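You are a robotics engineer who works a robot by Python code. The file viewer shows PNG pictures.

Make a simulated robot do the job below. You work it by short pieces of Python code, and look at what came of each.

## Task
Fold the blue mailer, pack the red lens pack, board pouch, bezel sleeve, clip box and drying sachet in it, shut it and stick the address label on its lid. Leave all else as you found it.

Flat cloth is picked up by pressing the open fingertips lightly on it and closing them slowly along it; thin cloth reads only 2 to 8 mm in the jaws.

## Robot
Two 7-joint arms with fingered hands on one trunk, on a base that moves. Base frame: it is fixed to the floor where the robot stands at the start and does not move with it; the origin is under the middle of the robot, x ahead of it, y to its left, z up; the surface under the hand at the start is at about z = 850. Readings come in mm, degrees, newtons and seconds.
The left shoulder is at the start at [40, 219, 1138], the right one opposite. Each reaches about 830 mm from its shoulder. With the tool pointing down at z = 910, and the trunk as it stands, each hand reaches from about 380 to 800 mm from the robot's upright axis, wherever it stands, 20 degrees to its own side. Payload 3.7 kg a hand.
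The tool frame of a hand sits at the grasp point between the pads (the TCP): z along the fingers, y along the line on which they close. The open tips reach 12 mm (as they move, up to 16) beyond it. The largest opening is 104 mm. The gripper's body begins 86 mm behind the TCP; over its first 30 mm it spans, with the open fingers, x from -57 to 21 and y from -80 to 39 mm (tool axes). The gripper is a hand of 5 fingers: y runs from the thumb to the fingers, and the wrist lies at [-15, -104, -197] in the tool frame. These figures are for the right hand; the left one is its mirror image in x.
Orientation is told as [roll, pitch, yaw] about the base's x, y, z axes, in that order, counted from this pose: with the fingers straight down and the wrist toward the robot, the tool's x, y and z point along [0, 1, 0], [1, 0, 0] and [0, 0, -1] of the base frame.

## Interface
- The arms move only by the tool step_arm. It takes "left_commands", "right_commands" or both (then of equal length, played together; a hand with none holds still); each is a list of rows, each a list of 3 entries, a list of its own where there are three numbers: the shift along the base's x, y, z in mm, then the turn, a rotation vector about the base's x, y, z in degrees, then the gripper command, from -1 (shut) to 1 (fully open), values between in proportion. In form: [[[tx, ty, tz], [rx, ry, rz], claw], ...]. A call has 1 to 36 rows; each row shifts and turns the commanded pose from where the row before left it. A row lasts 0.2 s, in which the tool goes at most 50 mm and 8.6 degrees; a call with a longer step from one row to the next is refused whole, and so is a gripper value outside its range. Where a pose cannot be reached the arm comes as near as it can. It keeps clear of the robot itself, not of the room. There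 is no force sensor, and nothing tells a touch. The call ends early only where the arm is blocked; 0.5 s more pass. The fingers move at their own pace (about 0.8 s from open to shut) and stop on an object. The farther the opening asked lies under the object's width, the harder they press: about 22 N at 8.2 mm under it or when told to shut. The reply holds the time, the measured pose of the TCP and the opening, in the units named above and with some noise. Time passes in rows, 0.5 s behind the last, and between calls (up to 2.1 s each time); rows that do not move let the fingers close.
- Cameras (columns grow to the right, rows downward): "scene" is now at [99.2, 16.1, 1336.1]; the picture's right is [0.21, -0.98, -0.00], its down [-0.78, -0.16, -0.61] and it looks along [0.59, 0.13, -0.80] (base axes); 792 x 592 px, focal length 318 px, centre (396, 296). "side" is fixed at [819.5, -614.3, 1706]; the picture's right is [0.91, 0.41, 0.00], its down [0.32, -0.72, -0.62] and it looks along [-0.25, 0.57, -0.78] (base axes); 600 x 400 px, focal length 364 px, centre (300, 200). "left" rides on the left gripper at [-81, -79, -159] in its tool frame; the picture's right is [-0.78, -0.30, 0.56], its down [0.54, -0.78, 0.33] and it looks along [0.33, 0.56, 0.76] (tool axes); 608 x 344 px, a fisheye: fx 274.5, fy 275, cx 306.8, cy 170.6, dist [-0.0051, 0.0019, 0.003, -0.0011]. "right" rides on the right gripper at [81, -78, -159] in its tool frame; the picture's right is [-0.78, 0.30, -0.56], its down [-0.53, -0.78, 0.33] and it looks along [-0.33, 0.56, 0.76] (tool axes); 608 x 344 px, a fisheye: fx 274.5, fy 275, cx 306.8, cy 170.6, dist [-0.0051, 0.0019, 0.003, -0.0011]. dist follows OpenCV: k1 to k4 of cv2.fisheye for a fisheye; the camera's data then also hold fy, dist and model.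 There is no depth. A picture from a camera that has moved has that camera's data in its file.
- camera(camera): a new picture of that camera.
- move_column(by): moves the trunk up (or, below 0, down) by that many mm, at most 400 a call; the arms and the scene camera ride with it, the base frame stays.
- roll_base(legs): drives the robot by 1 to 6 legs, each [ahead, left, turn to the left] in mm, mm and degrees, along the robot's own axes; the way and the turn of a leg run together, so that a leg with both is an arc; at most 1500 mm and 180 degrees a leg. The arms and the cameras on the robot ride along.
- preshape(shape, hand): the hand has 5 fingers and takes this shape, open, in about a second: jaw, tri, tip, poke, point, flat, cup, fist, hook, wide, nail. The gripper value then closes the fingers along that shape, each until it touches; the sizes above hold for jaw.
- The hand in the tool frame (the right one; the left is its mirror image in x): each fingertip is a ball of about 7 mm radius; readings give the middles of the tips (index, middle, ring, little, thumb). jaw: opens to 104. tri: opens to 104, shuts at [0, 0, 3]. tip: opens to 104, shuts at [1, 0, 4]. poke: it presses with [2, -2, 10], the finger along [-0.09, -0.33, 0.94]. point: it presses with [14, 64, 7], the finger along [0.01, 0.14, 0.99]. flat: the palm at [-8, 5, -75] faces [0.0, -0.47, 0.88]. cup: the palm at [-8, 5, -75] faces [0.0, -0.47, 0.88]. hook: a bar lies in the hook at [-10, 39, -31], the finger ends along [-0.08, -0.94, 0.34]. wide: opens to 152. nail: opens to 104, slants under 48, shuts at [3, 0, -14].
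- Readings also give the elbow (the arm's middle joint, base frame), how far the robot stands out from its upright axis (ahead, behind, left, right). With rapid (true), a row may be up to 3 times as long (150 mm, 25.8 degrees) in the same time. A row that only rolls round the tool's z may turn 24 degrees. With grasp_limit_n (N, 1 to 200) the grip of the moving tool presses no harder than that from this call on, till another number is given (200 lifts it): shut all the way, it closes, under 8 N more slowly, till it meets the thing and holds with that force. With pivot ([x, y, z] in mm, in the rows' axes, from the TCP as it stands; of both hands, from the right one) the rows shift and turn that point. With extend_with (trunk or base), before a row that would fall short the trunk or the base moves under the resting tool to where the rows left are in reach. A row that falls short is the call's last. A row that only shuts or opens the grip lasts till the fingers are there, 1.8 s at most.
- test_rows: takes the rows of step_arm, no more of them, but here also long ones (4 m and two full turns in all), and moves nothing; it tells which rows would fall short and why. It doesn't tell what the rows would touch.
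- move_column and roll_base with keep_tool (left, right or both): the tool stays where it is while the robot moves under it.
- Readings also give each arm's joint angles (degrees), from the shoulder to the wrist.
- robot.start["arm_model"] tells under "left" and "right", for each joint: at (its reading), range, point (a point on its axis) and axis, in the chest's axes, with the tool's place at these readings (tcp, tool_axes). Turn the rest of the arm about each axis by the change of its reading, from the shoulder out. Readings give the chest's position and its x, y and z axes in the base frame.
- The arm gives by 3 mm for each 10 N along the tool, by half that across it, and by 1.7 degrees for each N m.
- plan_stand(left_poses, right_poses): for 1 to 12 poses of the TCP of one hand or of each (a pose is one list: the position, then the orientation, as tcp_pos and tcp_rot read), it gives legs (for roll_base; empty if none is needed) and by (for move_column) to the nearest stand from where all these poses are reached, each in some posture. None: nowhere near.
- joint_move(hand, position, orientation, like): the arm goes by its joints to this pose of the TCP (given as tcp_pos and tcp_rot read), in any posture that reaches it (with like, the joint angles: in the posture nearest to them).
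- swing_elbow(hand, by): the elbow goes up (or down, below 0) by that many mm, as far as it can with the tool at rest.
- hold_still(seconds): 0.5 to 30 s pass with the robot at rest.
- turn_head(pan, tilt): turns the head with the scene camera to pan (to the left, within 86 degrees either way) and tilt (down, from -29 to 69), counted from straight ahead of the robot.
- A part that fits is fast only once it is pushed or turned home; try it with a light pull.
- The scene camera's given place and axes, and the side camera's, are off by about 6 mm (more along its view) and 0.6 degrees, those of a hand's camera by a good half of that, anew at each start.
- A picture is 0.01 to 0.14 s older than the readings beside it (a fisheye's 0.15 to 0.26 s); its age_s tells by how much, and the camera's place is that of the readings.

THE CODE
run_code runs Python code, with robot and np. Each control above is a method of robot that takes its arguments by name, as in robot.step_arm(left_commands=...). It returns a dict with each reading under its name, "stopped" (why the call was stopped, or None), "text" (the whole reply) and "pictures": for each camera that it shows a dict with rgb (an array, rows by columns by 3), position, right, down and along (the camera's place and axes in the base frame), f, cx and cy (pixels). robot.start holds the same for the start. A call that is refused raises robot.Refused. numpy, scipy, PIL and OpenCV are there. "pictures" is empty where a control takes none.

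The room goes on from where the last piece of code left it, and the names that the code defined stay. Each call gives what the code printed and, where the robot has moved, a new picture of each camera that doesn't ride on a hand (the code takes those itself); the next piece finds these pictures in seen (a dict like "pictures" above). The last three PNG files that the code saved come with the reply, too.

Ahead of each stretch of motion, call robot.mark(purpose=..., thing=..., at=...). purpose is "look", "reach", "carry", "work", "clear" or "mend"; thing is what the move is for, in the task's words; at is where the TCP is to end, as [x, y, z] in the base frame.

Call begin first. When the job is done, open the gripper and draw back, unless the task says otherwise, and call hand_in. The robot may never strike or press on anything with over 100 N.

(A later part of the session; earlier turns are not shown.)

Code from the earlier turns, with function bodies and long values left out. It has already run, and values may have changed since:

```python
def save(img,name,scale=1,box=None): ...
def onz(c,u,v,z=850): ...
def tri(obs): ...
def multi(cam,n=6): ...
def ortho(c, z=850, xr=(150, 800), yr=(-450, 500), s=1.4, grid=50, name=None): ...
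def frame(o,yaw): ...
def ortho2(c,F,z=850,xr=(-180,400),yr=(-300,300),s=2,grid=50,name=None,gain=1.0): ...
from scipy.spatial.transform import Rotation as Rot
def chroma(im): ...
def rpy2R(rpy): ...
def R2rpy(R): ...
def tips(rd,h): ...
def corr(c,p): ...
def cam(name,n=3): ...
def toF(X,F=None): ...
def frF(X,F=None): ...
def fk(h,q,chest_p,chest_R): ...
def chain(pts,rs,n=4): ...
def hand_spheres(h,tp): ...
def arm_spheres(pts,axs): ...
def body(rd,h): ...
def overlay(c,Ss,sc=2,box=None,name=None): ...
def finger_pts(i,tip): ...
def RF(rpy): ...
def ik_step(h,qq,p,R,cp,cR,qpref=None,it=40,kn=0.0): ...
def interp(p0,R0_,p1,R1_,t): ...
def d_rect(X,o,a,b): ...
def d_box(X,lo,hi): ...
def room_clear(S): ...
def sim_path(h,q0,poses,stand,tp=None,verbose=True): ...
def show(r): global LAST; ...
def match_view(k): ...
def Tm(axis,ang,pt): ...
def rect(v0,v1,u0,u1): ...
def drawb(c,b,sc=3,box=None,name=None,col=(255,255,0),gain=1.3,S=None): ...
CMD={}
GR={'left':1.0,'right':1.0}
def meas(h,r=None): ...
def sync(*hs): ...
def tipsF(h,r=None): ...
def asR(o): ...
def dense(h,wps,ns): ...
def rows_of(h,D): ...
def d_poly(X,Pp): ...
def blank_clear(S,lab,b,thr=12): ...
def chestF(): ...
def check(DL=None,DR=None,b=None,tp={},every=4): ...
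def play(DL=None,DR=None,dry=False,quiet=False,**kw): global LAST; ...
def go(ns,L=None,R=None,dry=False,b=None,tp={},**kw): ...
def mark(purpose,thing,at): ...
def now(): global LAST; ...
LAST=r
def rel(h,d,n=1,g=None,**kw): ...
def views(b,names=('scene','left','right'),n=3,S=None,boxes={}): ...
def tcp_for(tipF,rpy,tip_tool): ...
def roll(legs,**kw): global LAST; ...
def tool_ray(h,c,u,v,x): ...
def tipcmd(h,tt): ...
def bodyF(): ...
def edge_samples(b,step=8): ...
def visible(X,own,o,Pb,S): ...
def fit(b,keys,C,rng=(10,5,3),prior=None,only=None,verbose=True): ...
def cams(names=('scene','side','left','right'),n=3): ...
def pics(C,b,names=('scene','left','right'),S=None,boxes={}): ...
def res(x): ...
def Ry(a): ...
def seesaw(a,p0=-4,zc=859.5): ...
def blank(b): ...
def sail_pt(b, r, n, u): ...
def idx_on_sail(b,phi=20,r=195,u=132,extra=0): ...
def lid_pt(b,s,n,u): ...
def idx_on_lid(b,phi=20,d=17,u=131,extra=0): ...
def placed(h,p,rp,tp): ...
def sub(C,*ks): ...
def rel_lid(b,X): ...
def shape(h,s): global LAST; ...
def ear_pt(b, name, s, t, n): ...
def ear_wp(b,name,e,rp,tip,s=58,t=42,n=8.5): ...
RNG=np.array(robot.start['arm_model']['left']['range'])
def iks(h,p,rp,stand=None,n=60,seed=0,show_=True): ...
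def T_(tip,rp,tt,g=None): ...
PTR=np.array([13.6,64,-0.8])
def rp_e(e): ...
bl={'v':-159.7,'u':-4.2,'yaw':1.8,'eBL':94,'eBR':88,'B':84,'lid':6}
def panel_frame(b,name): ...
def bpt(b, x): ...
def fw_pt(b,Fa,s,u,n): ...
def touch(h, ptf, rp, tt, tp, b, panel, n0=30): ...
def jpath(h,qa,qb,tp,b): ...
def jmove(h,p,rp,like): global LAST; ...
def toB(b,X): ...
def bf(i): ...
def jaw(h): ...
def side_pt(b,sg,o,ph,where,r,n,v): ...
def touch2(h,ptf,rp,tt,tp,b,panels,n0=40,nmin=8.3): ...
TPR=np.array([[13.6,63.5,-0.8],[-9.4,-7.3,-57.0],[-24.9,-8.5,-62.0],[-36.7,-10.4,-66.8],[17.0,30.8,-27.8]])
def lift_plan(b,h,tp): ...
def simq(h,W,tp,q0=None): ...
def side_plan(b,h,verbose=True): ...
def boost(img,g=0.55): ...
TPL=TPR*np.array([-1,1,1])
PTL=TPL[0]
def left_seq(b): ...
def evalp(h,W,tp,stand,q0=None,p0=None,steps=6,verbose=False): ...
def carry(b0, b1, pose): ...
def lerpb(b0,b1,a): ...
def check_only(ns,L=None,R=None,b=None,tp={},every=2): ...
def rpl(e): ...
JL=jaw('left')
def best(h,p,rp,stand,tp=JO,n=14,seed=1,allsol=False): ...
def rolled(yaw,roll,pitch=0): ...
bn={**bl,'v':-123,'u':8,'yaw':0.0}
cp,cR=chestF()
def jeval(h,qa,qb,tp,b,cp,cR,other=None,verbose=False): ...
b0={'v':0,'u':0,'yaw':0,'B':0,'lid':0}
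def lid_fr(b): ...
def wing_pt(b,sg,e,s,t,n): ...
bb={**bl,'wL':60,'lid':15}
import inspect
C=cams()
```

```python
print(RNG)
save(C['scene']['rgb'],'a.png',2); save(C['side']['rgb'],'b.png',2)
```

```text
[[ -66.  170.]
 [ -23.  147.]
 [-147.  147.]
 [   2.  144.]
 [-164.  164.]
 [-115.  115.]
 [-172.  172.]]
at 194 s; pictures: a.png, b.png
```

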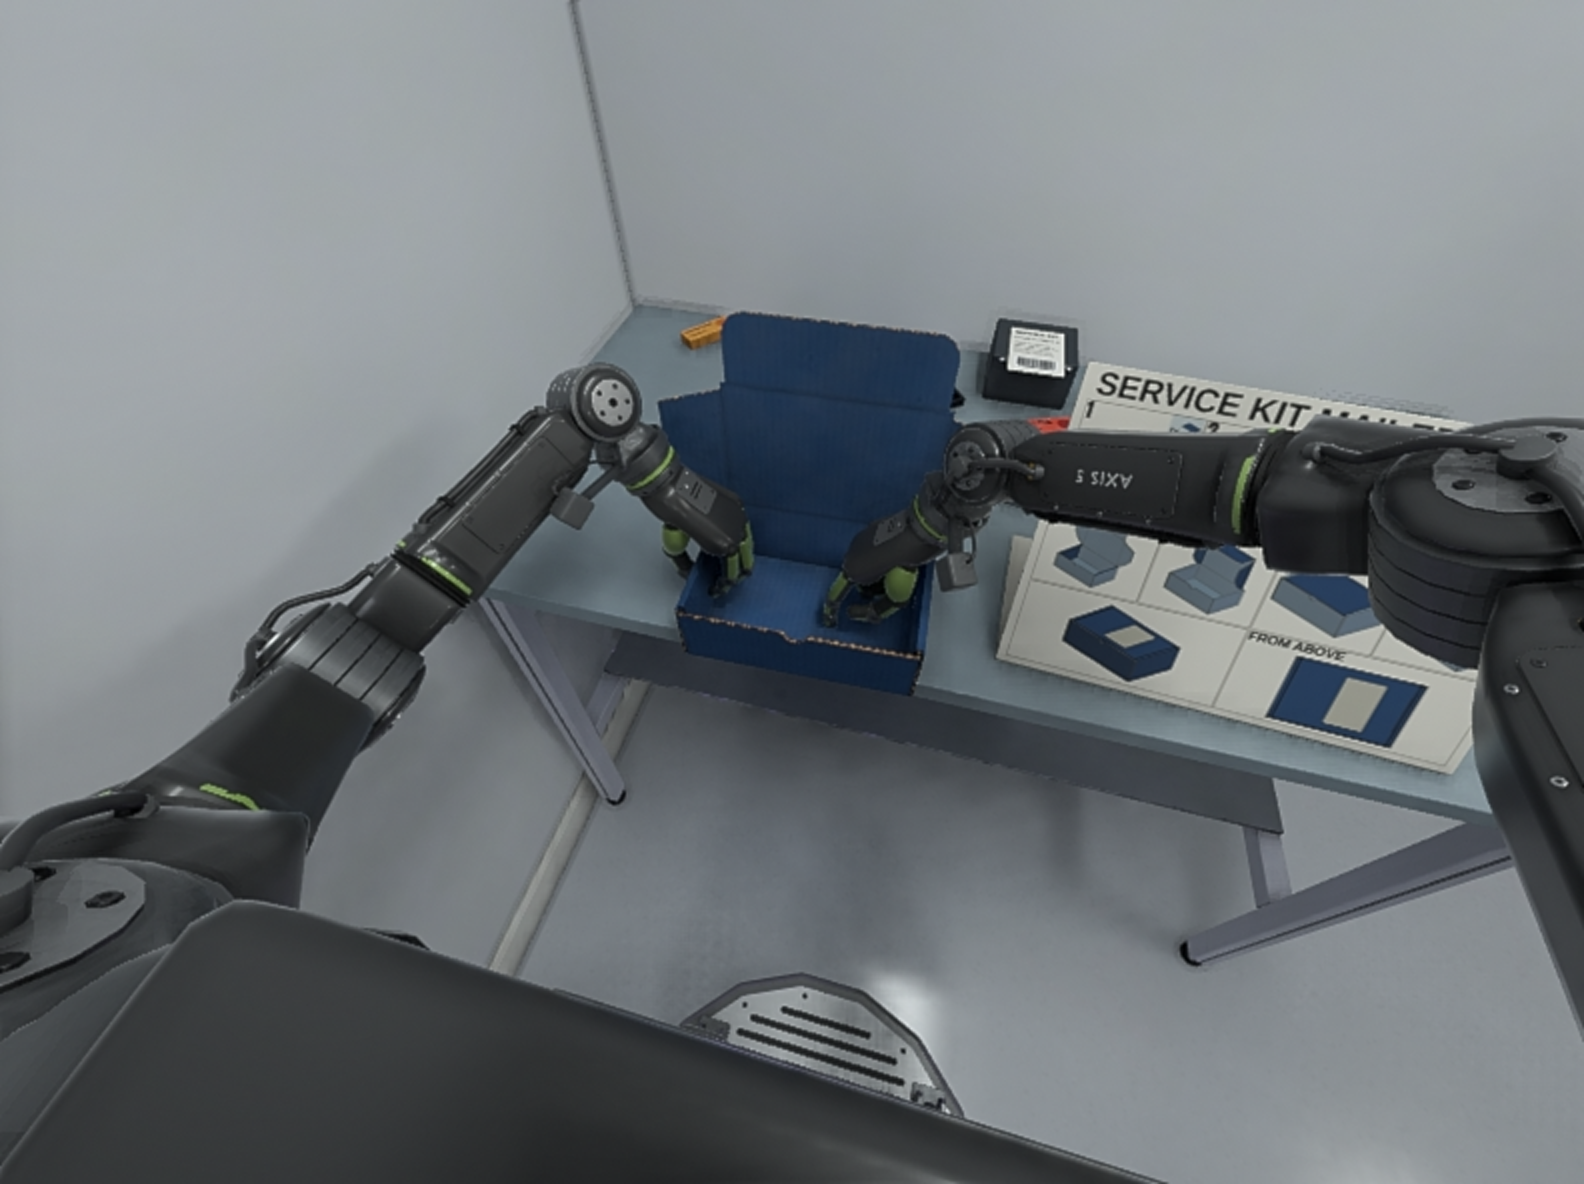

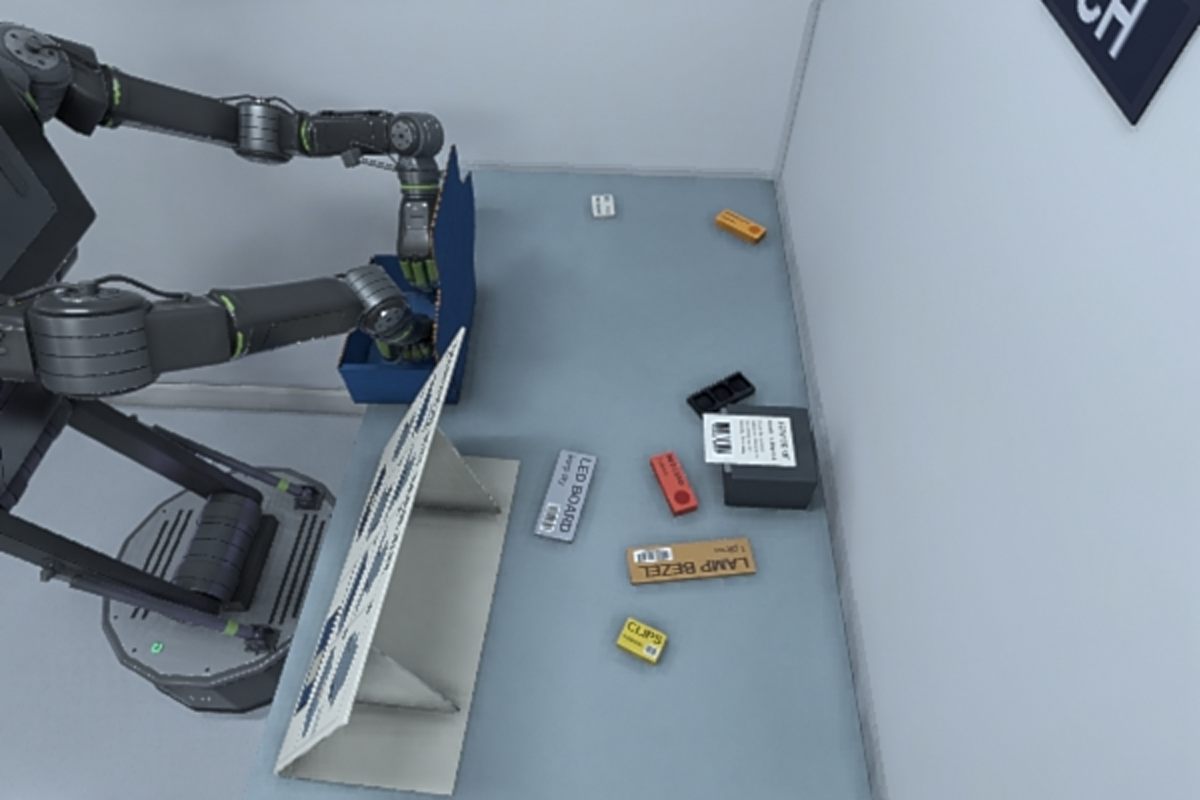

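```python
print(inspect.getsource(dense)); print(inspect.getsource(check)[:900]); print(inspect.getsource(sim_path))
show(LAST)
bl=fit(bl,['v','u','yaw','B','lid','F'],sub(C,'scene','side'))
print(CMD['left'][0],R2rpy(CMD['left'][1]),CMD['right'][0],R2rpy(CMD['right'][1]),GR)
for du in (100,120,140):
    bn={**bl,'v':-118,'u':bl['u']+du,'yaw':0}
    PL=carry(bl,bn,CMD['left']); PR=carry(bl,bn,(CMD['right'][0]+[0,0,20],CMD['right'][1]))
    print(du,PL[0].round(),PR[0].round())
    check_only([6],L=[PL],R=[PR],tp={'left':JL,'right':TPR})
```

```text
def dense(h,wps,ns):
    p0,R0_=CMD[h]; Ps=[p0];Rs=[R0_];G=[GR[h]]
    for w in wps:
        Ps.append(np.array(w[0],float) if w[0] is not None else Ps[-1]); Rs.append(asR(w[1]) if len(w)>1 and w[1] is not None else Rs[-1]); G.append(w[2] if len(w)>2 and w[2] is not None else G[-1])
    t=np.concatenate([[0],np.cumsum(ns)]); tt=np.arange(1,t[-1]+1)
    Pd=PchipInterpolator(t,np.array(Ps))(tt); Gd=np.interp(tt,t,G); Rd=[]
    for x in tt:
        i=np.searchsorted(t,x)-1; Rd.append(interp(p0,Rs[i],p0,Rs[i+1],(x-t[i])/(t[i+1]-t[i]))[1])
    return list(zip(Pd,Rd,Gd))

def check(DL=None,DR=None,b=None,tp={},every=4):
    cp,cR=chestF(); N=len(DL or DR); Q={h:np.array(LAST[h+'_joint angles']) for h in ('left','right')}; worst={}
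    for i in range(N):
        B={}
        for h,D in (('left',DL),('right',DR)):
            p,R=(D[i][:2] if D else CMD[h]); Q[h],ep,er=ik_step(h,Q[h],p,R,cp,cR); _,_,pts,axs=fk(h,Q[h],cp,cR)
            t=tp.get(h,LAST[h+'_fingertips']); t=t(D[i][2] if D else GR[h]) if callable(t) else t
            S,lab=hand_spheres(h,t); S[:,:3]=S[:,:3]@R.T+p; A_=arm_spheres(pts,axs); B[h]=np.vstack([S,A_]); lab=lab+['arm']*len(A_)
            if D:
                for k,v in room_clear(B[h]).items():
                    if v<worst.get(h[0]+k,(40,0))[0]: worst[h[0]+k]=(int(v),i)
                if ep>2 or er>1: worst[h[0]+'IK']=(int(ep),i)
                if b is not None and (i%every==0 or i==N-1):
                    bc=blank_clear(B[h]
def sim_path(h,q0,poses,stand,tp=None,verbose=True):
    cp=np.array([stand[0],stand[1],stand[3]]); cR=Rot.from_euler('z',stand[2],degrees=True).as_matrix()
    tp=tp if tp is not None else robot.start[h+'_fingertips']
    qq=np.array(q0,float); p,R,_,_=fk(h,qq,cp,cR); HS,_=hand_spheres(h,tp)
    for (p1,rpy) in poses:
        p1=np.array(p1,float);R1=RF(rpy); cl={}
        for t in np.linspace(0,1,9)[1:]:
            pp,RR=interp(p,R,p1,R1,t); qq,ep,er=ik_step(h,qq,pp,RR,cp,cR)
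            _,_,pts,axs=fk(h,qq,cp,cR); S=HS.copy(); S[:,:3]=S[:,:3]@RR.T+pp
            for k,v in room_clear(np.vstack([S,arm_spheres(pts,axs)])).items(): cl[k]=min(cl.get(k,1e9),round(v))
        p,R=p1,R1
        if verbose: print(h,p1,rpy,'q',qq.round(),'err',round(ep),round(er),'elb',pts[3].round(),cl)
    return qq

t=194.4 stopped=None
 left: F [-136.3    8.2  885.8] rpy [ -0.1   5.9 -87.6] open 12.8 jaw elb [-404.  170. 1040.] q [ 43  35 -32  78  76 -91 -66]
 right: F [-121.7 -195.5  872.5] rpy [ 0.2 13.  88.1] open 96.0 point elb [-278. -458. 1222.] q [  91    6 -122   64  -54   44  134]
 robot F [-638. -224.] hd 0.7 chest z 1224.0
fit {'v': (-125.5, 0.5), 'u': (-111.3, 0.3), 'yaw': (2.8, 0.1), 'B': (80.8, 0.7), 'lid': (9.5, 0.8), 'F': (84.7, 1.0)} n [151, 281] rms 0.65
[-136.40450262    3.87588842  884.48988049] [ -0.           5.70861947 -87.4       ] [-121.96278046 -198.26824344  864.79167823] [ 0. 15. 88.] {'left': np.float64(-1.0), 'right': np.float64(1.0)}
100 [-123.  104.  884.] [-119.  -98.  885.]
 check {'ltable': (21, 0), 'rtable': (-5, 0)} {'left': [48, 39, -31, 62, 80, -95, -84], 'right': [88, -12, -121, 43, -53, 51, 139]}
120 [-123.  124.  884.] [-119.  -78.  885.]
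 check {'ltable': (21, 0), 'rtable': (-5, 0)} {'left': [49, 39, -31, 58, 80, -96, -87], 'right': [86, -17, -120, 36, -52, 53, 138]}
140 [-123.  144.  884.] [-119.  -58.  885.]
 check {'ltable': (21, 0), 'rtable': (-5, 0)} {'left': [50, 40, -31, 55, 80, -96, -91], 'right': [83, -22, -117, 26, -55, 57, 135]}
at 194 s; pictures: none, as the robot has not moved
```

```python
def body(h,q,tp,cp,cR):
    p,R,pts,axs=fk(h,q,cp,cR); S,lab=hand_spheres(h,tp); S[:,:3]=S[:,:3]@R.T+p; A_=arm_spheres(pts,axs)
    return np.vstack([S,A_]),lab+['arm']*len(A_),pts
def stF(stand): return np.array([stand[0],stand[1],stand[3]],float),Rot.from_euler('z',stand[2],degrees=True).as_matrix()
def ev(h,W,tp,stand,q0,b=None,other=None,steps=4,verbose=True,thr=45):
    cp,cR=stF(stand); qq=np.array(q0,float); p,R,_,_=fk(h,qq,cp,cR); g0=None
    for k,w in enumerate(W):
        p1=np.array(w[0],float); R1=asR(w[1]); cl={}; e_=0
        bb=b[k] if isinstance(b,list) else b
        for t in np.linspace(0,1,steps+1)[1:]:
            pp,RR=interp(p,R,p1,R1,t); qq,ep,er=ik_step(h,qq,pp,RR,cp,cR); e_=max(e_,ep,er)
            S,lab,pts=body(h,qq,tp(w[2]) if callable(tp) else tp,cp,cR)
            c={k_:(round(v),) for k_,v in room_clear(S).items()}
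            if bb is not None and (not isinstance(b,list) or t==1): c.update(blank_clear(S,lab,bb,thr))
            if other is not None: c['other']=(round((np.linalg.norm(S[:,None,:3]-other[None,:,:3],axis=2)-S[:,None,3]-other[None,:,3]).min()),)
            for k_,v in c.items():
                if v[0]<cl.get(k_,(thr+(25 if k_ in('Lwall','board') else 0),))[0]: cl[k_]=v
        p,R=p1,R1
        if verbose: print(' ',p1.round().astype(int),np.round(R2rpy(R1)).astype(int),'q',qq.round().astype(int),'elb',pts[3].round().astype(int),('ERR%d'%e_ if e_>1.5 else ''),{k_:(v if len(v)>1 else v[0]) for k_,v in cl.items()})
    return qq
cp,cR=chestF(); print(cp)
bl.update(B=82.5,lid=6.5,F=85.5)
qL=np.array(LAST['left_joint angles']); qR=np.array(LAST['right_joint angles'])
dv,du=275,36
S1=(cp[0]+dv,cp[1]+du,0.7,cp[2]); b1={**bl,'v':bl['v']+dv,'u':bl['u']+du}
# tow clearance of the right arm for several lifts
for lift in (15,60,100,140):
    q,_,_=ik_step('right',qR,meas('right')[0]+[0,0,lift],meas('right')[1],cp,cR)
    out=[]
    for path in ([(0,0),(dv,du)],[(0,0),(120,70),(dv,du)]):
        m=1e9
        for a_,b_ in zip(path[:-1],path[1:]):
            for t in np.linspace(0,1,12):
                d=np.array(a_)*(1-t)+np.array(b_)*t; S,lab,pts=body('right',q,TPR,cp+[d[0],d[1],0],cR); m=min(m,room_clear(S)['board'])
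        out.append(round(m))
    print(lift,q.round(),pts[3].round(),pts[5].round(),out)
print('press at S1'); ev('right',[(meas('right')[0]+[dv,du,0],meas('right')[1])],TPR,S1,qR,b1)
```

```text
[-636.05634676 -222.76103604 1224.        ]
15 [  92.    6. -121.   64.  -54.   45.  135.] [  -4. -420. 1229.] [ 167. -217. 1103.] [-6, 7]
60 [  98.    8. -120.   68.  -53.   48.  137.] [  -6. -428. 1258.] [ 167. -217. 1148.] [28, 42]
100 [ 102.    8. -119.   69.  -51.   51.  138.] [ -10. -432. 1281.] [ 167. -217. 1188.] [52, 71]
140 [ 106.    9. -117.   70.  -49.   55.  139.] [ -15. -435. 1303.] [ 167. -217. 1228.] [83, 102]
press at S1
  [ 153 -160  872] [ 0 13 88] q [  91    6 -122   63  -54   44  134] elb [  -3 -418 1219]  {'board': 21, 'table': 1, 'base': (-1, 'f0'), 'B': (29, 'f3'), 'lid': (27, 'palm'), 'tuck': (37, 'wrist'), 'eFR': (15, 'f4'), 'eBR': (22, 'f4'), 'wR': (25, 'arm'), 'oR': (15, 'f4'), 'sR': (9, 'f4'), 'iR': (9, 'f4')}
at 194 s; pictures: none, as the robot has not moved
```

```python
def wing_path(b,sg,es,s=54,t=72,pit=-12,y0=90,y1=60,dl=10):
    W=[];Bs=[]; tt=PTL if sg>0 else PTR
    for e in es:
        d=dl*np.interp(e,[0,20,55,90],[0,1,1,0]); bb={**b,'lid':b['lid']+np.degrees(d/t)}
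        rp=(0,np.interp(e,[0,128],pit) if np.ndim(pit) else pit,-sg*np.interp(e,[20,128],[y0,y1]))
        W.append(T_(wing_pt(bb,sg,e,s,t,8.5),rp,tt)); Bs.append({**bb,'wL' if sg>0 else 'wR':e})
    return W,Bs
for du in (36,55):
    S1=(cp[0]+dv,cp[1]+du,0.7,cp[2]); b1={**bl,'v':bl['v']+dv,'u':bl['u']+du}; c1,cR1=stF(S1)
    oth=body('right',qR,TPR,c1,cR1)[0]
    for pit in (-12,0):
        rp=(0,pit,-90)
        W0=[T_(bpt(b1,[-20,135,105]),(0,3,-88),PTL),T_(bpt(b1,[45,190,170]),rp,PTL),T_(wing_pt(b1,1,0,84,104,0),rp,PTL),T_(wing_pt(b1,1,0,64,84,15),rp,PTL)]
        W,Bs=wing_path(b1,1,[0,30,60,90,128],pit=[pit,-12])
        print('du',du,'pit',pit); ev('left',W0+W,TPL,S1,qL,[b1]*4+Bs,oth,thr=25)
```

```text
du 36 pit -12
  [134 122 959] [  0   3 -88] q [  49   42  -27   74   85 -100  -71] elb [-134  240 1079]  {'oL': (22, 'f0'), 'sL': (22, 'f0')}
  [ 199  179 1008] [  0 -12 -90] q [  86   27  -37    2   83 -108 -113] elb [ -40  170 1220] ERR2 {'Lwall': 2}
  [ 242  184 1018] [  0 -12 -90] q [  85   25   49    2   -1 -107 -112] elb [ -48  186 1216] ERR38 {'Lwall': -3}
  [258 164 998] [  0 -12 -90] q [  83   23   49    2   -1 -104 -111] elb [ -43  176 1206] ERR44 {'Lwall': 11, 'wL': (0, 'f1')}
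  [251 154 986] [  0 -12 -90] q [  82   23   50    2   -1 -103 -112] elb [ -42  173 1200] ERR42 {'Lwall': 28, 'wL': (-6, 'f1')}
  [211 150 983] [  0 -12 -87] q [  83   25   49    2   -1 -102 -110] elb [ -48  186 1206] ERR27 {'Lwall': 6, 'wL': (22, 'f0')}
  [181 133 981] [  0 -12 -79] q [ 170   68  -20    2 -159 -115  172] elb [-326  324 1353] ERR1043 {'Lwall': -276}
  [170 107 987] [  0 -12 -71] q [ 170   70   -8    2 -163 -115  172] elb [-331  331 1335] ERR1030 {'Lwall': -287}
  [166  69 987] [  0 -12 -60] q [ 170   -7   18    2 -164 -115  171] elb [-290    0 1539] ERR1029 {'Lwall': -241}
du 36 pit 0
  [134 122 959] [  0   3 -88] q [  49   42  -27   74   85 -100  -71] elb [-134  240 1079]  {'oL': (22, 'f0'), 'sL': (22, 'f0')}
  [ 199  180 1021] [  0   0 -90] q [  75   35  -36   33   83 -107  -93] elb [ -65  206 1172]  {'Lwall': 25}
  [ 242  185 1031] [  0   0 -90] q [  89   23   35    2    0 -104 -110] elb [ -39  169 1238] ERR23 {'Lwall': 24, 'wL': (14, 'f0')}
  [ 258  166 1011] [  0   0 -90] q [  87   20   37    2   -1 -102 -109] elb [ -34  159 1227] ERR30 {'Lwall': 37, 'wL': (3, 'f0')}
  [251 156 999] [  0   0 -90] q [  86   20   37    2   -1 -101 -109] elb [ -33  155 1221] ERR28 {'wL': (1, 'f1')}
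  [210 151 993] [  0  -3 -87] q [ 170  -23  -53    2 -130 -115   92] elb [-287 -105 1508] ERR1046 {'Lwall': 6}
  [181 134 988] [  0  -6 -79] q [ 170   22   29    2 -159 -115  172] elb [-295  160 1514] ERR1029 {'Lwall': -270}
  [169 107 991] [  0  -8 -71] q [ 170   74   -7    2 -163 -115  172] elb [-334  337 1318] ERR1031 {'Lwall': -297}
  [166  69 987] [  0 -12 -60] q [ 170    2   26    2 -164 -115  172] elb [-290   52 1540] ERR1026 {'Lwall': -285}
du 55 pit -12
  [134 141 959] [  0   3 -88] q [  49   42  -27   74   85 -100  -71] elb [-134  259 1079]  {'Lwall': 47, 'oL': (22, 'f0'), 'sL': (22, 'f0')}
  [ 199  198 1008] [  0 -12 -90] q [  86   27  -37    2   83 -108 -113] elb [ -40  189 1220] ERR2 {'Lwall': -17}
  [ 242  203 1018] [  0 -12 -90] q [  85   25   49    2   -1 -107 -112] elb [ -48  205 1216] ERR38 {'Lwall': -22}
  [258 183 998] [  0 -12 -90] q [  83   23   49    2   -1 -104 -111] elb [ -43  195 1206] ERR44 {'Lwall': -8, 'wL': (0, 'f1')}
  [251 173 986] [  0 -12 -90] q [  82   23   50    2   -1 -103 -112] elb [ -42  192 1200] ERR42 {'Lwall': 9, 'wL': (-6, 'f1')}
  [211 169 983] [  0 -12 -87] q [  83   25   49    2   -1 -102 -110] elb [ -48  205 1206] ERR27 {'Lwall': -13, 'wL': (22, 'f0')}
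  [181 152 981] [  0 -12 -79] q [ 170   68  -20    2 -159 -115  172] elb [-326  343 1353] ERR1043 {'Lwall': -295}
  [170 126 987] [  0 -12 -71] q [ 170   70   -8    2 -163 -115  172] elb [-331  350 1335] ERR1030 {'Lwall': -306}
  [166  88 987] [  0 -12 -60] q [ 170   -7   18    2 -164 -115  171] elb [-290   19 1539] ERR1029 {'Lwall': -260}
du 55 pit 0
  [134 141 959] [  0   3 -88] q [  49   42  -27   74   85 -100  -71] elb [-134  259 1079]  {'Lwall': 47, 'oL': (22, 'f0'), 'sL': (22, 'f0')}
  [ 199  199 1021] [  0   0 -90] q [  75   35  -36   33   83 -107  -93] elb [ -65  225 1172]  {'Lwall': 6}
  [ 242  204 1031] [  0   0 -90] q [  89   23   35    2    0 -104 -110] elb [ -39  188 1238] ERR23 {'Lwall': 5, 'wL': (14, 'f0')}
  [ 258  185 1011] [  0   0 -90] q [  87   20   37    2   -1 -102 -109] elb [ -34  178 1227] ERR30 {'Lwall': 18, 'wL': (3, 'f0')}
  [251 175 999] [  0   0 -90] q [  86   20   37    2   -1 -101 -109] elb [ -33  174 1221] ERR28 {'Lwall': 35, 'wL': (1, 'f1')}
  [210 170 993] [  0  -3 -87] q [ 170  -23  -53    2 -130 -115   92] elb [-287  -86 1508] ERR1046 {'Lwall': -13}
  [181 153 988] [  0  -6 -79] q [ 170   22   29    2 -159 -115  172] elb [-295  179 1514] ERR1029 {'Lwall': -289}
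  [169 126 991] [  0  -8 -71] q [ 170   74   -7    2 -163 -115  172] elb [-334  356 1318] ERR1031 {'Lwall': -316}
  [166  88 987] [  0 -12 -60] q [ 170    2   26    2 -164 -115  172] elb [-290   71 1540] ERR1026 {'Lwall': -304}
at 194 s; pictures: none, as the robot has not moved
```

```python
S0=(cp[0],cp[1],0.7,cp[2])
def wing_path(b,sg,es,rps,s=54,t=74,dl=8,verbose=False):
    W=[];Bs=[]; h='left' if sg>0 else 'right'; tt=PTL if sg>0 else PTR; tp=TPL if sg>0 else TPR; k='wL' if sg>0 else 'wR'
    for e in es:
        d=dl*np.interp(e,[0,20,55,90],[0,1,1,0]); bb={**b,'lid':b['lid']+np.degrees(d/t),k:e}
        rp=tuple(np.interp(e,[0,128],[rps[0][i],rps[1][i]]) for i in range(3))
        p,n,l=touch2(h,lambda n:wing_pt(bb,sg,e,s,t,n),rp,tt,tp,bb,[k],n0=45)
        if verbose: print('   e',e,'n',n,l)
        W.append((p,rp)); Bs.append(bb)
    return W,Bs
for ub in (-30,):
    b1={**bl,'v':-120,'u':ub,'yaw':0}
    PR=T_(bpt(b1,[10,-22,8]),(0,13,88),PTR); print('right hold'); qR1=ev('right',[PR],TPR,S0,qR,b1)
    PL=carry(bl,b1,CMD['left']); qL1=ev('left',[PL],JL(-1),S0,qL,None)
    oth=body('right',qR1,TPR,cp,cR)[0]
    for rps in ([(0,-12,-45),(0,-12,-45)],[(0,-5,-55),(0,-12,-50)],[(0,-25,-40),(0,-25,-45)]):
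        W,Bs=wing_path(b1,1,[0,30,60,90,128],rps,verbose=True)
        W0=[T_(bpt(b1,[-20,135,105]),(0,3,-80),PTL),T_(bpt(b1,[45,190,150]),rps[0],PTL),(W[0][0]+[3,22,8],rps[0])]
        print(rps); ev('left',W0+W,TPL,S0,qL1,[b1]*3+Bs,oth,thr=25)
```

```text
right hold
  [ -99 -115  873] [ 0 13 88] q [  84  -11 -118   36  -51   53  128] elb [-291 -359 1184]  {'board': 63, 'table': 2, 'base': (0, 'f0'), 'B': (9, 'f3'), 'lid': (6, 'palm'), 'eFR': (-8, 'f4'), 'eBR': (-8, 'f2'), 'wR': (6, 'arm'), 'oR': (-12, 'f4'), 'sR': (-12, 'f4'), 'iR': (-12, 'f4'), 'tuck': (16, 'wrist')}
  [-125   86  884] [  0   6 -90] q [ 47  37 -31  64  79 -94 -81] elb [-402  184 1063]  {'table': 22}
   e 0 n 27.0 f0
   e 30 n 10.5 f0
   e 60 n 8.5 f0
   e 90 n 8.5 f0
   e 128 n 8.5 f0
[(0, -12, -45), (0, -12, -45)]
  [-138  170  959] [  0   3 -80] q [  50   47  -24   64   85 -100  -77] elb [-423  227 1096]  {'Lwall': 44, 'oL': (22, 'f0'), 'sL': (22, 'f0')}
  [-109  213  988] [  0 -12 -45] q [ 37  53  -9  70  90 -79 -55] elb [-473  251 1082]  {'Lwall': -15}
  [-36 208 995] [  0 -12 -45] q [ 57  43 -18  46  82 -80 -63] elb [-395  212 1115]  {'Lwall': -14, 'wL': (16, 'f0')}
  [-39 186 987] [  0 -12 -45] q [ 53  43 -17  53  82 -78 -59] elb [-404  212 1099]  {'Lwall': -3, 'wL': (0, 'f0')}
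  [-92 184 986] [  0 -12 -45] q [ 39  50 -11  71  87 -77 -51] elb [-460  241 1078]  {'Lwall': 13, 'wL': (0, 'f0')}
  [-116  167  984] [  0 -12 -45] q [ 32  53  -9  81  88 -75 -46] elb [-485  249 1070]  {'Lwall': 18, 'wL': (0, 'f0')}
  [-120  141  989] [  0 -12 -45] q [ 30  53  -9  87  86 -74 -41] elb [-489  248 1066]  {'Lwall': 37, 'wL': (0, 'f0')}
  [-114  106  989] [  0 -12 -45] q [ 31  50 -12  90  83 -72 -36] elb [-479  239 1059]  {'wL': (0, 'f0')}
   e 0 n 18.5 f0
   e 30 n 8.5 f0
   e 60 n 8.5 f0
   e 90 n 8.5 f0
   e 128 n 8.5 f0
[(0, -5, -55), (0, -12, -50)]
  [-138  170  959] [  0   3 -80] q [  50   47  -24   64   85 -100  -77] elb [-423  227 1096]  {'Lwall': 44, 'oL': (22, 'f0'), 'sL': (22, 'f0')}
  [-100  220  995] [  0  -5 -55] q [ 52  50 -18  57  85 -90 -64] elb [-427  237 1110]  {'Lwall': -17}
  [ -36  215 1003] [  0  -5 -55] q [ 74  38 -26  25  76 -89 -78] elb [-352  187 1170]  {'Lwall': -16, 'wL': (12, 'f0')}
  [-39 193 995] [  0  -5 -55] q [ 66  39 -24  37  78 -88 -71] elb [-366  193 1141]  {'Lwall': -5, 'wL': (0, 'f0')}
  [-86 189 992] [  0  -7 -54] q [ 50  47 -17  61  84 -87 -60] elb [-423  228 1099]  {'Lwall': 10, 'wL': (0, 'f0')}
  [-109  171  988] [  0  -8 -53] q [ 41  50 -13  72  87 -84 -54] elb [-453  240 1082]  {'Lwall': 14, 'wL': (0, 'f0')}
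  [-114  145  991] [  0 -10 -51] q [ 37  50 -12  80  87 -81 -49] elb [-465  240 1072]  {'Lwall': 30, 'wL': (0, 'f0')}
  [-109  109  989] [  0 -12 -50] q [ 35  48 -12  85  85 -76 -43] elb [-466  233 1060]  {'wL': (0, 'f0')}
   e 0 n 35.5 f4
   e 30 n 12.5 f0
   e 60 n 8.5 f0
   e 90 n 8.5 f0
   e 128 n 8.5 f0
[(0, -25, -40), (0, -25, -45)]
  [-138  170  959] [  0   3 -80] q [  50   47  -24   64   85 -100  -77] elb [-423  227 1096]  {'Lwall': 44, 'oL': (22, 'f0'), 'sL': (22, 'f0')}
  [-110  207  974] [  0 -25 -40] q [ 22  51   3  75  98 -68 -59] elb [-511  247 1050]  {'Lwall': -20}
  [-29 202 982] [  0 -25 -40] q [ 46  44  -9  52  91 -70 -65] elb [-423  215 1077]  {'Lwall': -18, 'wL': (20, 'f0')}
  [-32 180 974] [  0 -25 -40] q [ 42  43  -9  58  91 -67 -62] elb [-433  213 1063]  {'Lwall': -8, 'wL': (0, 'f4')}
  [-90 180 973] [  0 -25 -41] q [ 26  49  -2  74  96 -66 -57] elb [-493  238 1047]  {'Lwall': 5, 'wL': (0, 'f0')}
  [-115  162  971] [  0 -25 -42] q [ 19  50   1  83  96 -65 -54] elb [-518  243 1041]  {'Lwall': 9, 'wL': (0, 'f0')}
  [-118  137  975] [  0 -25 -44] q [ 19  50   0  87  95 -63 -51] elb [-520  241 1038]  {'Lwall': 25, 'wL': (0, 'f0')}
  [-111  103  975] [  0 -25 -45] q [ 21  48  -4  90  92 -62 -48] elb [-509  233 1032]  {'wL': (0, 'f0')}
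at 194 s; pictures: none, as the robot has not moved
```

```python
for ub in (-25,):
    b1={**bl,'v':-120,'u':ub,'yaw':0}
    PR=T_(bpt(b1,[8,-22,8]),(0,13,88),PTR); print('right hold'); qR1=ev('right',[PR],TPR,S0,qR,[b1])
    PL=carry(bl,b1,CMD['left']); qL1=ev('left',[PL],JL(-1),S0,qL,None)
    oth=body('right',qR1,TPR,cp,cR)[0]
    for rps in ([(0,12,-15),(0,-5,-55)],[(0,0,-25),(0,-10,-50)]):
        W,Bs=wing_path(b1,1,[0,30,60,90,128],rps,s=52,t=104,dl=10,verbose=True)
        W0=[T_(bpt(b1,[-20,125,105]),(0,3,-70),PTL),T_(bpt(b1,[40,160,205]),rps[0],PTL),(W[0][0]+[14,0,36],rps[0]),(W[0][0]+[18,0,4],rps[0])]
        print(rps); qL2=ev('left',W0+W,TPL,S0,qL1,[b1]*4+Bs,oth,thr=25)
    b2={**b1,'wL':86}
    for rp,tip in (((0,28,-35),[45,15,8]),((0,25,-20),[48,0,8]),((0,20,-50),[38,5,8]),((0,30,0),[50,-10,8])):
        print('left hold',rp,tip); qL3=ev('left',[T_(bpt(b2,[tip[0]-25,tip[1]+20,120]),rp,PTL),T_(bpt(b2,tip),rp,PTL)],TPL,S0,qL2,[b2]*2,None,thr=35)
```

```text
right hold
  [-101 -110  873] [ 0 13 88] q [  84  -12 -118   36  -51   53  129] elb [-292 -356 1184]  {'board': 65, 'table': 2, 'base': (0, 'f0'), 'B': (11, 'f3'), 'lid': (8, 'palm'), 'tuck': (18, 'wrist'), 'eFR': (20, 'f4'), 'eBR': (14, 'f4'), 'wR': (7, 'arm'), 'oR': (14, 'f4'), 'sR': (8, 'f4'), 'iR': (8, 'f4')}
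  [-125   91  884] [  0   6 -90] q [ 47  38 -31  64  79 -94 -82] elb [-402  185 1064]  {'table': 22}
   e 0 n 9.5 f0
   e 30 n 8.5 f0
   e 60 n 8.5 f0
   e 90 n 8.5 f0
   e 128 n 8.5 f0
[(0, 12, -15), (0, -5, -55)]
  [-149  164  959] [  0   3 -70] q [ 43  51 -21  74  86 -94 -64] elb [-450  240 1086]  {'oL': (18, 'f0'), 'sL': (18, 'f0'), 'iL': (20, 'f0')}
  [-137  164 1069] [  0  12 -15] q [ 55  53 -24  90  65 -99   1] elb [-434  248 1126]  {}
  [ -65  165 1080] [  0  12 -15] q [ 68  43 -30  69  58 -97  -7] elb [-375  208 1150]  {'wL': (20, 'f0')}
  [ -61  165 1048] [  0  12 -15] q [ 64  43 -31  69  57 -93  -8] elb [-380  207 1136]  {'wL': (9, 'f4')}
  [ -79  165 1044] [  0  12 -15] q [ 61  45 -29  75  59 -94  -6] elb [-395  219 1127]  {'wL': (0, 'f0')}
  [-112  172 1038] [  0   8 -24] q [ 52  52 -23  84  67 -91 -13] elb [-435  245 1115]  {'wL': (0, 'f0')}
  [-126  164 1033] [  0   4 -34] q [ 46  55 -20  87  74 -88 -21] elb [-455  253 1107]  {'wL': (0, 'f0')}
  [-121  146 1032] [  0   0 -43] q [ 46  53 -19  86  79 -87 -31] elb [-450  248 1101]  {'wL': (0, 'f0')}
  [-103  118 1026] [  0  -5 -55] q [ 48  48 -19  79  84 -87 -44] elb [-428  229 1094]  {'wL': (0, 'f0')}
   e 0 n 13.0 f0
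   e 30 n 10.0 f0
   e 60 n 8.5 f0
   e 90 n 8.5 f0
   e 128 n 8.5 f0
[(0, 0, -25), (0, -10, -50)]
  [-149  164  959] [  0   3 -70] q [ 43  51 -21  74  86 -94 -64] elb [-450  240 1086]  {'oL': (18, 'f0'), 'sL': (18, 'f0'), 'iL': (20, 'f0')}
  [-132  174 1056] [  0   0 -25] q [ 42  58 -15  93  73 -85 -12] elb [-474  265 1110]  {'Lwall': 45}
  [ -56  175 1067] [  0   0 -25] q [ 59  47 -23  73  66 -86 -20] elb [-404  226 1126]  {'wL': (22, 'f0')}
  [ -52  175 1035] [  0   0 -25] q [ 55  46 -23  72  66 -82 -21] elb [-409  224 1113]  {'wL': (5, 'f4')}
  [ -70  175 1031] [  0   0 -25] q [ 51  49 -21  77  67 -82 -19] elb [-426  234 1106]  {'wL': (0, 'f0')}
  [-106  178 1027] [  0  -2 -31] q [ 42  55 -16  85  75 -80 -24] elb [-463  254 1099]  {'wL': (0, 'f0')}
  [-123  166 1023] [  0  -5 -37] q [ 37  56 -13  88  80 -79 -28] elb [-479  259 1093]  {'wL': (0, 'f0')}
  [-121  145 1024] [  0  -7 -43] q [ 38  54 -13  88  83 -79 -33] elb [-472  253 1087]  {'wL': (0, 'f0')}
  [-108  115 1021] [  0 -10 -50] q [ 41  50 -15  85  85 -80 -40] elb [-453  238 1079]  {'wL': (0, 'f0')}
left hold (0, 28, -35) [45, 15, 8]
  [-138   54 1001] [  0  28 -35] q [  60   38  -41   85   62 -106   -5] elb [-372  184 1109]  {'lid': (23, 'palm'), 'tuck': (24, 'palm'), 'wL': (12, 'f3')}
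  [-113   34  889] [  0  28 -35] q [ 51  30 -40  74  51 -94 -11] elb [-375  146 1059]  {'table': 1, 'base': (-1, 'f0'), 'B': (5, 'f3'), 'lid': (-4, 'palm'), 'tuck': (21, 'arm'), 'wL': (6, 'wrist'), 'sL': (33, 'f3'), 'iL': (33, 'f3')}
left hold (0, 25, -20) [48, 0, 8]
  [-147   28  998] [  0  25 -20] q [  56   38  -39   92   59 -106   14] elb [-379  184 1095]  {'wL': (24, 'f3')}
  [-122    8  886] [  0  25 -20] q [ 47  30 -39  81  47 -93   8] elb [-386  148 1045]  {'table': 1, 'base': (-1, 'f0'), 'B': (15, 'f0'), 'lid': (10, 'palm'), 'wL': (27, 'wrist')}
left hold (0, 20, -50) [38, 5, 8]
  [-135   55  992] [  0  20 -50] q [ 56  41 -37  88  67 -99 -20] elb [-390  198 1098]  {'lid': (28, 'palm'), 'tuck': (29, 'palm'), 'wL': (15, 'f3')}
  [-110   35  880] [  0  20 -50] q [ 49  34 -41  77  60 -86 -26] elb [-391  168 1059]  {'table': 1, 'base': (-1, 'f0'), 'B': (4, 'f3'), 'lid': (1, 'palm'), 'wL': (-9, 'wrist'), 'sL': (34, 'f3'), 'iL': (34, 'f3')}
left hold (0, 30, 0) [50, -10, 8]
  [-150   -1 1003] [ 0 30  0] q [  61   35  -45   90   59 -110   37] elb [-361  169 1107]  {}
  [-125  -21  891] [ 0 30  0] q [  48   24  -37   79   41 -102   28] elb [-373  116 1038]  {'table': 1, 'base': (-1, 'f0'), 'B': (8, 'f0'), 'lid': (16, 'f0'), 'tuck': (33, 'arm')}
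at 194 s; pictures: none, as the robot has not moved
```

```python
for ub in (-25,-10):
    b1={**bl,'v':-120,'u':ub,'yaw':0}; b2={**b1,'wL':86}
    PR=T_(bpt(b1,[8,-22,8]),(0,13,88),PTR); qR1=ev('right',[PR],TPR,S0,qR,[b1],verbose=False)
    rp=(0,25,-20); qL3=ev('left',[T_(bpt(b2,[48,0,8]),rp,PTL)],TPL,S0,[47,30,-39,81,47,-93,8],[b2],verbose=False)
    oth=body('left',qL3,TPL,cp,cR)[0]
    for rps in ([(0,8,60),(0,-5,65)],[(0,-5,70),(0,-12,70)]):
        W,Bs=wing_path(b2,-1,[0,30,60,90,128],rps,s=52,t=104,dl=10)
        W0=[T_(bpt(b2,[0,-25,100]),(0,13,85),PTR),T_(bpt(b2,[40,-130,200]),rps[0],PTR),(W[0][0]+[14,0,36],rps[0]),(W[0][0]+[18,0,4],rps[0])]
        print(ub,rps); qR2=ev('right',W0+W,TPR,S0,qR1,[b2]*4+Bs,oth,thr=25)
```

```text
-25 [(0, 8, 60), (0, -5, 65)]
  [-112 -113  965] [ 0 13 85] q [  98   -6 -118   53  -50   53  142] elb [-284 -389 1259]  {'other': 4, 'lid': (21, 'palm'), 'tuck': (22, 'palm')}
  [-100 -217 1060] [ 0  8 60] q [ 120   12 -131   79  -43   39  164] elb [-317 -487 1371]  {'other': 15}
  [ -28 -248 1076] [ 0  8 60] q [ 107   12 -114   55  -52   57  154] elb [-293 -488 1310]  {'wR': (20, 'f0')}
  [ -24 -248 1044] [ 0  8 60] q [ 104   12 -115   54  -53   54  153] elb [-288 -486 1292]  {'board': 45, 'wR': (16, 'f4')}
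  [ -42 -248 1040] [ 0  8 60] q [ 106   14 -118   62  -53   50  157] elb [-293 -499 1304]  {'board': 46, 'wR': (0, 'f0')}
  [ -79 -246 1035] [ 0  5 61] q [ 112   19 -124   78  -52   40  161] elb [-307 -526 1328]  {'wR': (0, 'f0')}
  [ -99 -230 1030] [ 0  2 62] q [ 114   19 -127   84  -51   32  162] elb [-312 -528 1339]  {'wR': (0, 'f0')}
  [-100 -206 1031] [ 0 -1 64] q [ 113   18 -126   84  -51   29  162] elb [-308 -520 1335]  {'wR': (0, 'f0')}
  [ -92 -172 1026] [ 0 -5 65] q [ 109   16 -122   81  -53   27  162] elb [-298 -506 1316]  {'lid': (24, 'f2'), 'wR': (0, 'f0')}
-25 [(0, -5, 70), (0, -12, 70)]
  [-112 -113  965] [ 0 13 85] q [  98   -6 -118   53  -50   53  142] elb [-284 -389 1259]  {'other': 4, 'lid': (21, 'palm'), 'tuck': (22, 'palm')}
  [ -89 -219 1045] [ 0 -5 70] q [ 107   24 -116   81  -50   36  149] elb [-308 -550 1304]  {'other': 18}
  [ -16 -250 1061] [ 0 -5 70] q [ 100   19 -108   56  -44   51  133] elb [-292 -522 1274]  {'board': 38, 'wR': (21, 'f0')}
  [ -12 -250 1029] [ 0 -5 70] q [  97   18 -108   54  -44   49  131] elb [-289 -518 1256]  {'board': 14, 'wR': (16, 'f4')}
  [ -30 -250 1025] [ 0 -5 70] q [  98   21 -110   62  -46   46  134] elb [-294 -535 1262]  {'board': 15, 'wR': (0, 'f0')}
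  [ -69 -248 1022] [ 0 -7 70] q [ 101   27 -113   77  -49   37  141] elb [-308 -566 1275]  {'board': 28, 'wR': (0, 'f0')}
  [ -90 -231 1019] [ 0 -8 70] q [ 103   28 -115   83  -51   32  145] elb [-310 -569 1281]  {'wR': (0, 'f0')}
  [ -92 -206 1021] [  0 -10  70] q [ 103   25 -115   83  -51   29  147] elb [-305 -556 1282]  {'wR': (0, 'f0')}
  [ -86 -172 1019] [  0 -12  70] q [ 101   21 -114   80  -51   26  148] elb [-295 -532 1274]  {'lid': (23, 'f2'), 'wR': (0, 'f0')}
-10 [(0, 8, 60), (0, -5, 65)]
  [-112  -98  965] [ 0 13 85] q [  97   -9 -118   49  -50   54  141] elb [-287 -373 1255]  {'other': 4, 'lid': (21, 'palm'), 'tuck': (22, 'palm')}
  [-100 -202 1060] [ 0  8 60] q [ 120    9 -131   77  -41   39  164] elb [-316 -473 1372]  {'other': 15}
  [ -28 -233 1076] [ 0  8 60] q [ 107   10 -115   53  -51   57  155] elb [-291 -475 1310]  {'wR': (20, 'f0')}
  [ -24 -233 1044] [ 0  8 60] q [ 104   10 -115   53  -52   54  154] elb [-287 -473 1292]  {'wR': (16, 'f4')}
  [ -42 -233 1040] [ 0  8 60] q [ 106   12 -118   61  -52   50  157] elb [-291 -487 1304]  {'wR': (0, 'f0')}
  [ -79 -231 1035] [ 0  5 61] q [ 112   17 -125   76  -51   39  161] elb [-305 -512 1331]  {'wR': (0, 'f0')}
  [ -99 -215 1030] [ 0  2 62] q [ 114   17 -128   83  -50   32  163] elb [-309 -514 1342]  {'wR': (0, 'f0')}
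  [-100 -191 1031] [ 0 -1 64] q [ 113   15 -127   83  -50   28  163] elb [-306 -505 1338]  {'wR': (0, 'f0')}
  [ -92 -157 1026] [ 0 -5 65] q [ 109   13 -123   79  -51   26  162] elb [-296 -492 1318]  {'lid': (24, 'f2'), 'wR': (0, 'f0')}
-10 [(0, -5, 70), (0, -12, 70)]
  [-112  -98  965] [ 0 13 85] q [  97   -9 -118   49  -50   54  141] elb [-287 -373 1255]  {'other': 4, 'lid': (21, 'palm'), 'tuck': (22, 'palm')}
  [ -89 -204 1045] [ 0 -5 70] q [ 107   21 -116   80  -50   35  150] elb [-304 -537 1306]  {'other': 18}
  [ -16 -235 1061] [ 0 -5 70] q [ 100   17 -108   55  -44   51  134] elb [-290 -511 1275]  {'board': 48, 'wR': (21, 'f0')}
  [ -12 -235 1029] [ 0 -5 70] q [  97   16 -108   53  -44   49  132] elb [-286 -507 1256]  {'board': 23, 'wR': (16, 'f4')}
  [ -30 -235 1025] [ 0 -5 70] q [  98   19 -110   61  -46   45  135] elb [-291 -524 1263]  {'board': 24, 'wR': (0, 'f0')}
  [ -69 -233 1022] [ 0 -7 70] q [ 102   25 -113   76  -49   36  142] elb [-303 -555 1277]  {'board': 36, 'wR': (0, 'f0')}
  [ -90 -216 1019] [ 0 -8 70] q [ 103   25 -116   83  -51   31  147] elb [-306 -557 1283]  {'wR': (0, 'f0')}
  [ -92 -191 1021] [  0 -10  70] q [ 103   23 -116   82  -51   28  149] elb [-301 -544 1284]  {'wR': (0, 'f0')}
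  [ -86 -157 1019] [  0 -12  70] q [ 101   18 -115   79  -51   26  149] elb [-292 -519 1276]  {'lid': (23, 'f2'), 'wR': (0, 'f0')}
at 194 s; pictures: none, as the robot has not moved
```

```python
bn={**bl,'v':-118.,'u':-20.,'yaw':0.}
pL0,RL0=meas('left'); pL0=pL0+[0,-0.5,0.3]; RL0=CMD['left'][1]
PL=carry(bl,bn,(pL0,RL0))
rpHR=(0,15,88)
Rup=(CMD['right'][0]+[0,3,24],RF((0,14,88)))
Rov=T_(bpt(bn,[4,-19,24]),(0,14,88),PTR)
Rdn=T_(bpt(bn,[7,-19,0])*[1,1,0]+[0,0,849.5],rpHR,PTR)
L=[(pL0,RL0),PL,PL]; R=[Rup,Rov,Rdn]; ns=[2,5,3]
print(Rdn[0],CMD['right'][0])
go(ns,L=L,R=R,dry=True,b=lambda i:lerpb(bl,bn,np.interp(i+1,[2,3,4,5,6,7],[0,.104,.352,.648,.896,1])),tp={'left':JL,'right':TPR})
```

```text
[ -99.57297169 -101.46315652  865.29167823] [-121.96278046 -198.26824344  864.79167823]
  row 0 left {'eFL': (-2, 'f0'), 'eBL': (-1, 'f1'), 'oL': (-4, 'f4'), 'sL': (9, 'f4'), 'iL': (-6, 'f0')}
  row 0 right {'base': (5, 'f0'), 'sR': (10, 'f4'), 'iR': (10, 'f4')}
  row 4 left {'eFL': (-6, 'f0'), 'eBL': (-5, 'f1'), 'oL': (-3, 'f0'), 'iL': (-8, 'f2')}
  row 8 left {'eFL': (-4, 'f0'), 'eBL': (-4, 'f1'), 'oL': (-1, 'f0'), 'sL': (11, 'f4'), 'iL': (-8, 'f0')}
  row 8 right {'base': (2, 'f0'), 'lid': (10, 'palm'), 'wR': (10, 'arm')}
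  row 9 left {'eFL': (-4, 'f0'), 'eBL': (-4, 'f1'), 'oL': (-1, 'f0'), 'sL': (11, 'f4'), 'iL': (-8, 'f0')}
  row 9 right {'base': (-7, 'f0'), 'B': (11, 'f3'), 'lid': (9, 'palm'), 'wR': (4, 'arm'), 'sR': (12, 'f4'), 'iR': (12, 'f4')}
 check {'ltable': (22, 0), 'rtable': (-8, 9)} {'left': [48, 38, -31, 62, 79, -95, -83], 'right': [81, -17, -118, 26, -52, 57, 126]}
 max step {'left_commands': (27, np.float64(0.6)), 'right_commands': (28, np.float64(0.5))}
 test: ['every row is in reach']
at 194 s; pictures: scene, side
```

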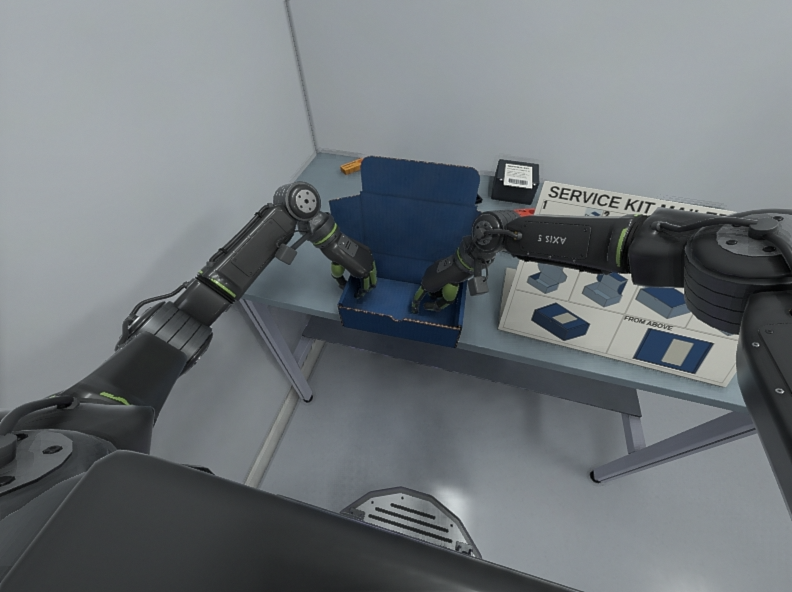

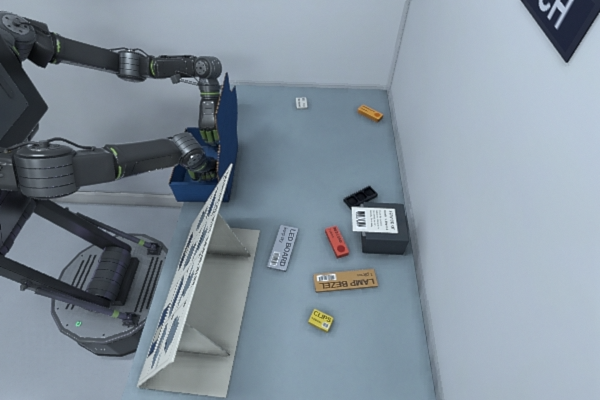

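```python
bn={**bl,'v':-123.,'u':-27.,'yaw':0.}
PL=carry(bl,bn,(pL0,RL0))
Rov=T_(bpt(bn,[4,-19,24]),(0,14,88),PTR)
Rdn=T_(bpt(bn,[6,-19,0])*[1,1,0]+[0,0,849.5],rpHR,PTR)
L=[(pL0,RL0),PL,PL]; R=[Rup,Rov,Rdn]
mark('carry','blue mailer',PL[0])
go(ns,L=L,R=R)
C=cams(); bl=fit(bn,['v','u','yaw','B','lid','F'],sub(C,'scene','side')); pics(C,bl,['scene','left','right'])
```

```text
t=196.9 stopped=None
 left: F [-127.3   93.3  886.1] rpy [  0.    5.7 -90.2] open 9.3 jaw elb [-406.  187. 1070.] q [ 46  39 -31  66  80 -94 -82]
 right: F [-104.  -107.3  873.8] rpy [ 0.2 13.6 88.1] open 96.0 point elb [-292. -362. 1167.] q [  79  -11 -104   37  -70   57  133]
 robot F [-638. -224.] hd 0.6 chest z 1231.7
 left joints allow a turn about the tool's z of: [100.0, -280.0]
 right joints allow a turn about the tool's z of: [20.0, -10.0]
 dev {'left': [0.7, 0.9, 0.0], 'right': [1.6, 1.1, 8.5]}
Traceback (most recent call last):
  File "code133", line 8, in <module>
    C=cams(); bl=fit(bn,['v','u','yaw','B','lid','F'],sub(C,'scene','side')); pics(C,bl,['scene','left','right'])
                 ~~~^^^^^^^^^^^^^^^^^^^^^^^^^^^^^^^^^^^^^^^^^^^^^^^^^^^^^^^^
  File "code27", line 25, in fit
    b=dict(b); S=bodyF()
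                 ~~~~~^^
  File "code27", line 5, in bodyF
    for S in body(LAST,h):
             ~~~~^^^^^^^^
TypeError: body() missing 3 required positional arguments: 'tp', 'cp', and 'cR'
at 197 s; pictures: scene, side
```

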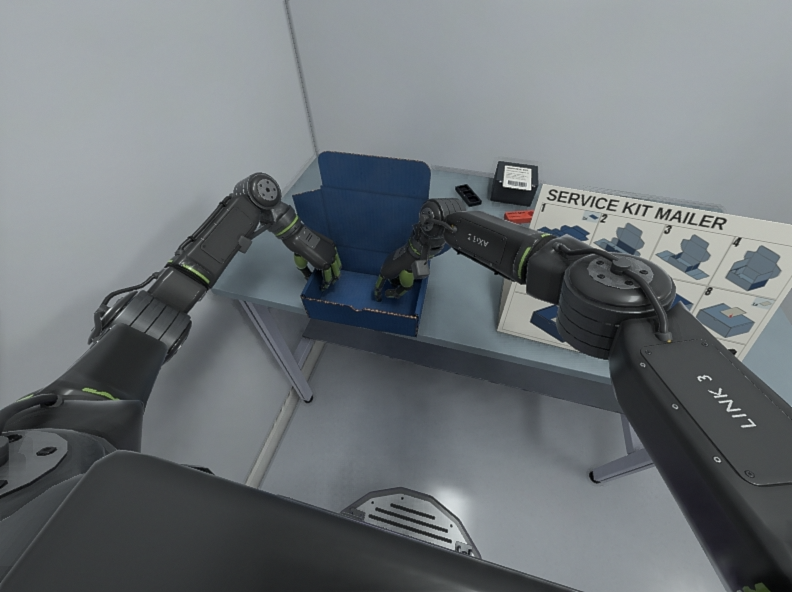

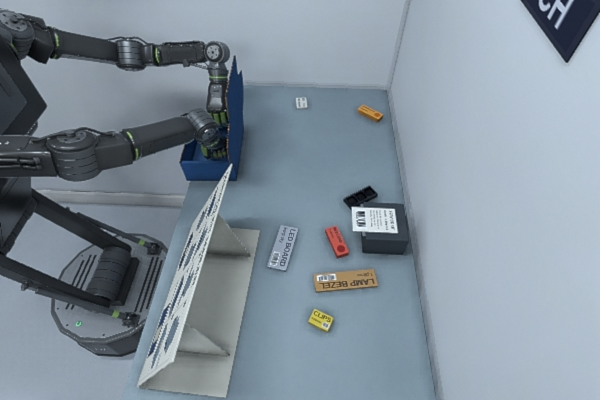

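```python
bodyq=body
def bodyF():
    cp,cR=chestF(); out=[]
    for h in ('left','right'):
        p,R=meas(h); S,lab=hand_spheres(h,LAST[h+'_fingertips']); S[:,:3]=S[:,:3]@R.T+p
        _,_,pts,axs=fk(h,LAST[h+'_joint angles'],cp,cR); out+= [S,arm_spheres(pts,axs)]
    return np.vstack(out)
bl=fit(bn,['v','u','yaw','B','lid','F'],sub(C,'scene','side')); pics(C,bl,['scene','left','right'])
print(LAST['left_fingertips'])
```

```text
fit {'v': (-118.4, 0.4), 'u': (-28.0, 0.3), 'yaw': (3.6, 0.2), 'B': (78.1, 0.5), 'lid': (12.4, 0.6), 'F': (86.4, 0.9)} n [183, 334] rms 0.56
[[-7.5, 10.7, 3.7], [10.4, 10.6, 3.3], [28.1, 10.1, -0.7], [41.9, 9.8, -11.9], [-1.9, -8.4, 1.4]]
at 197 s; pictures: a.png, b.png, c.png
```

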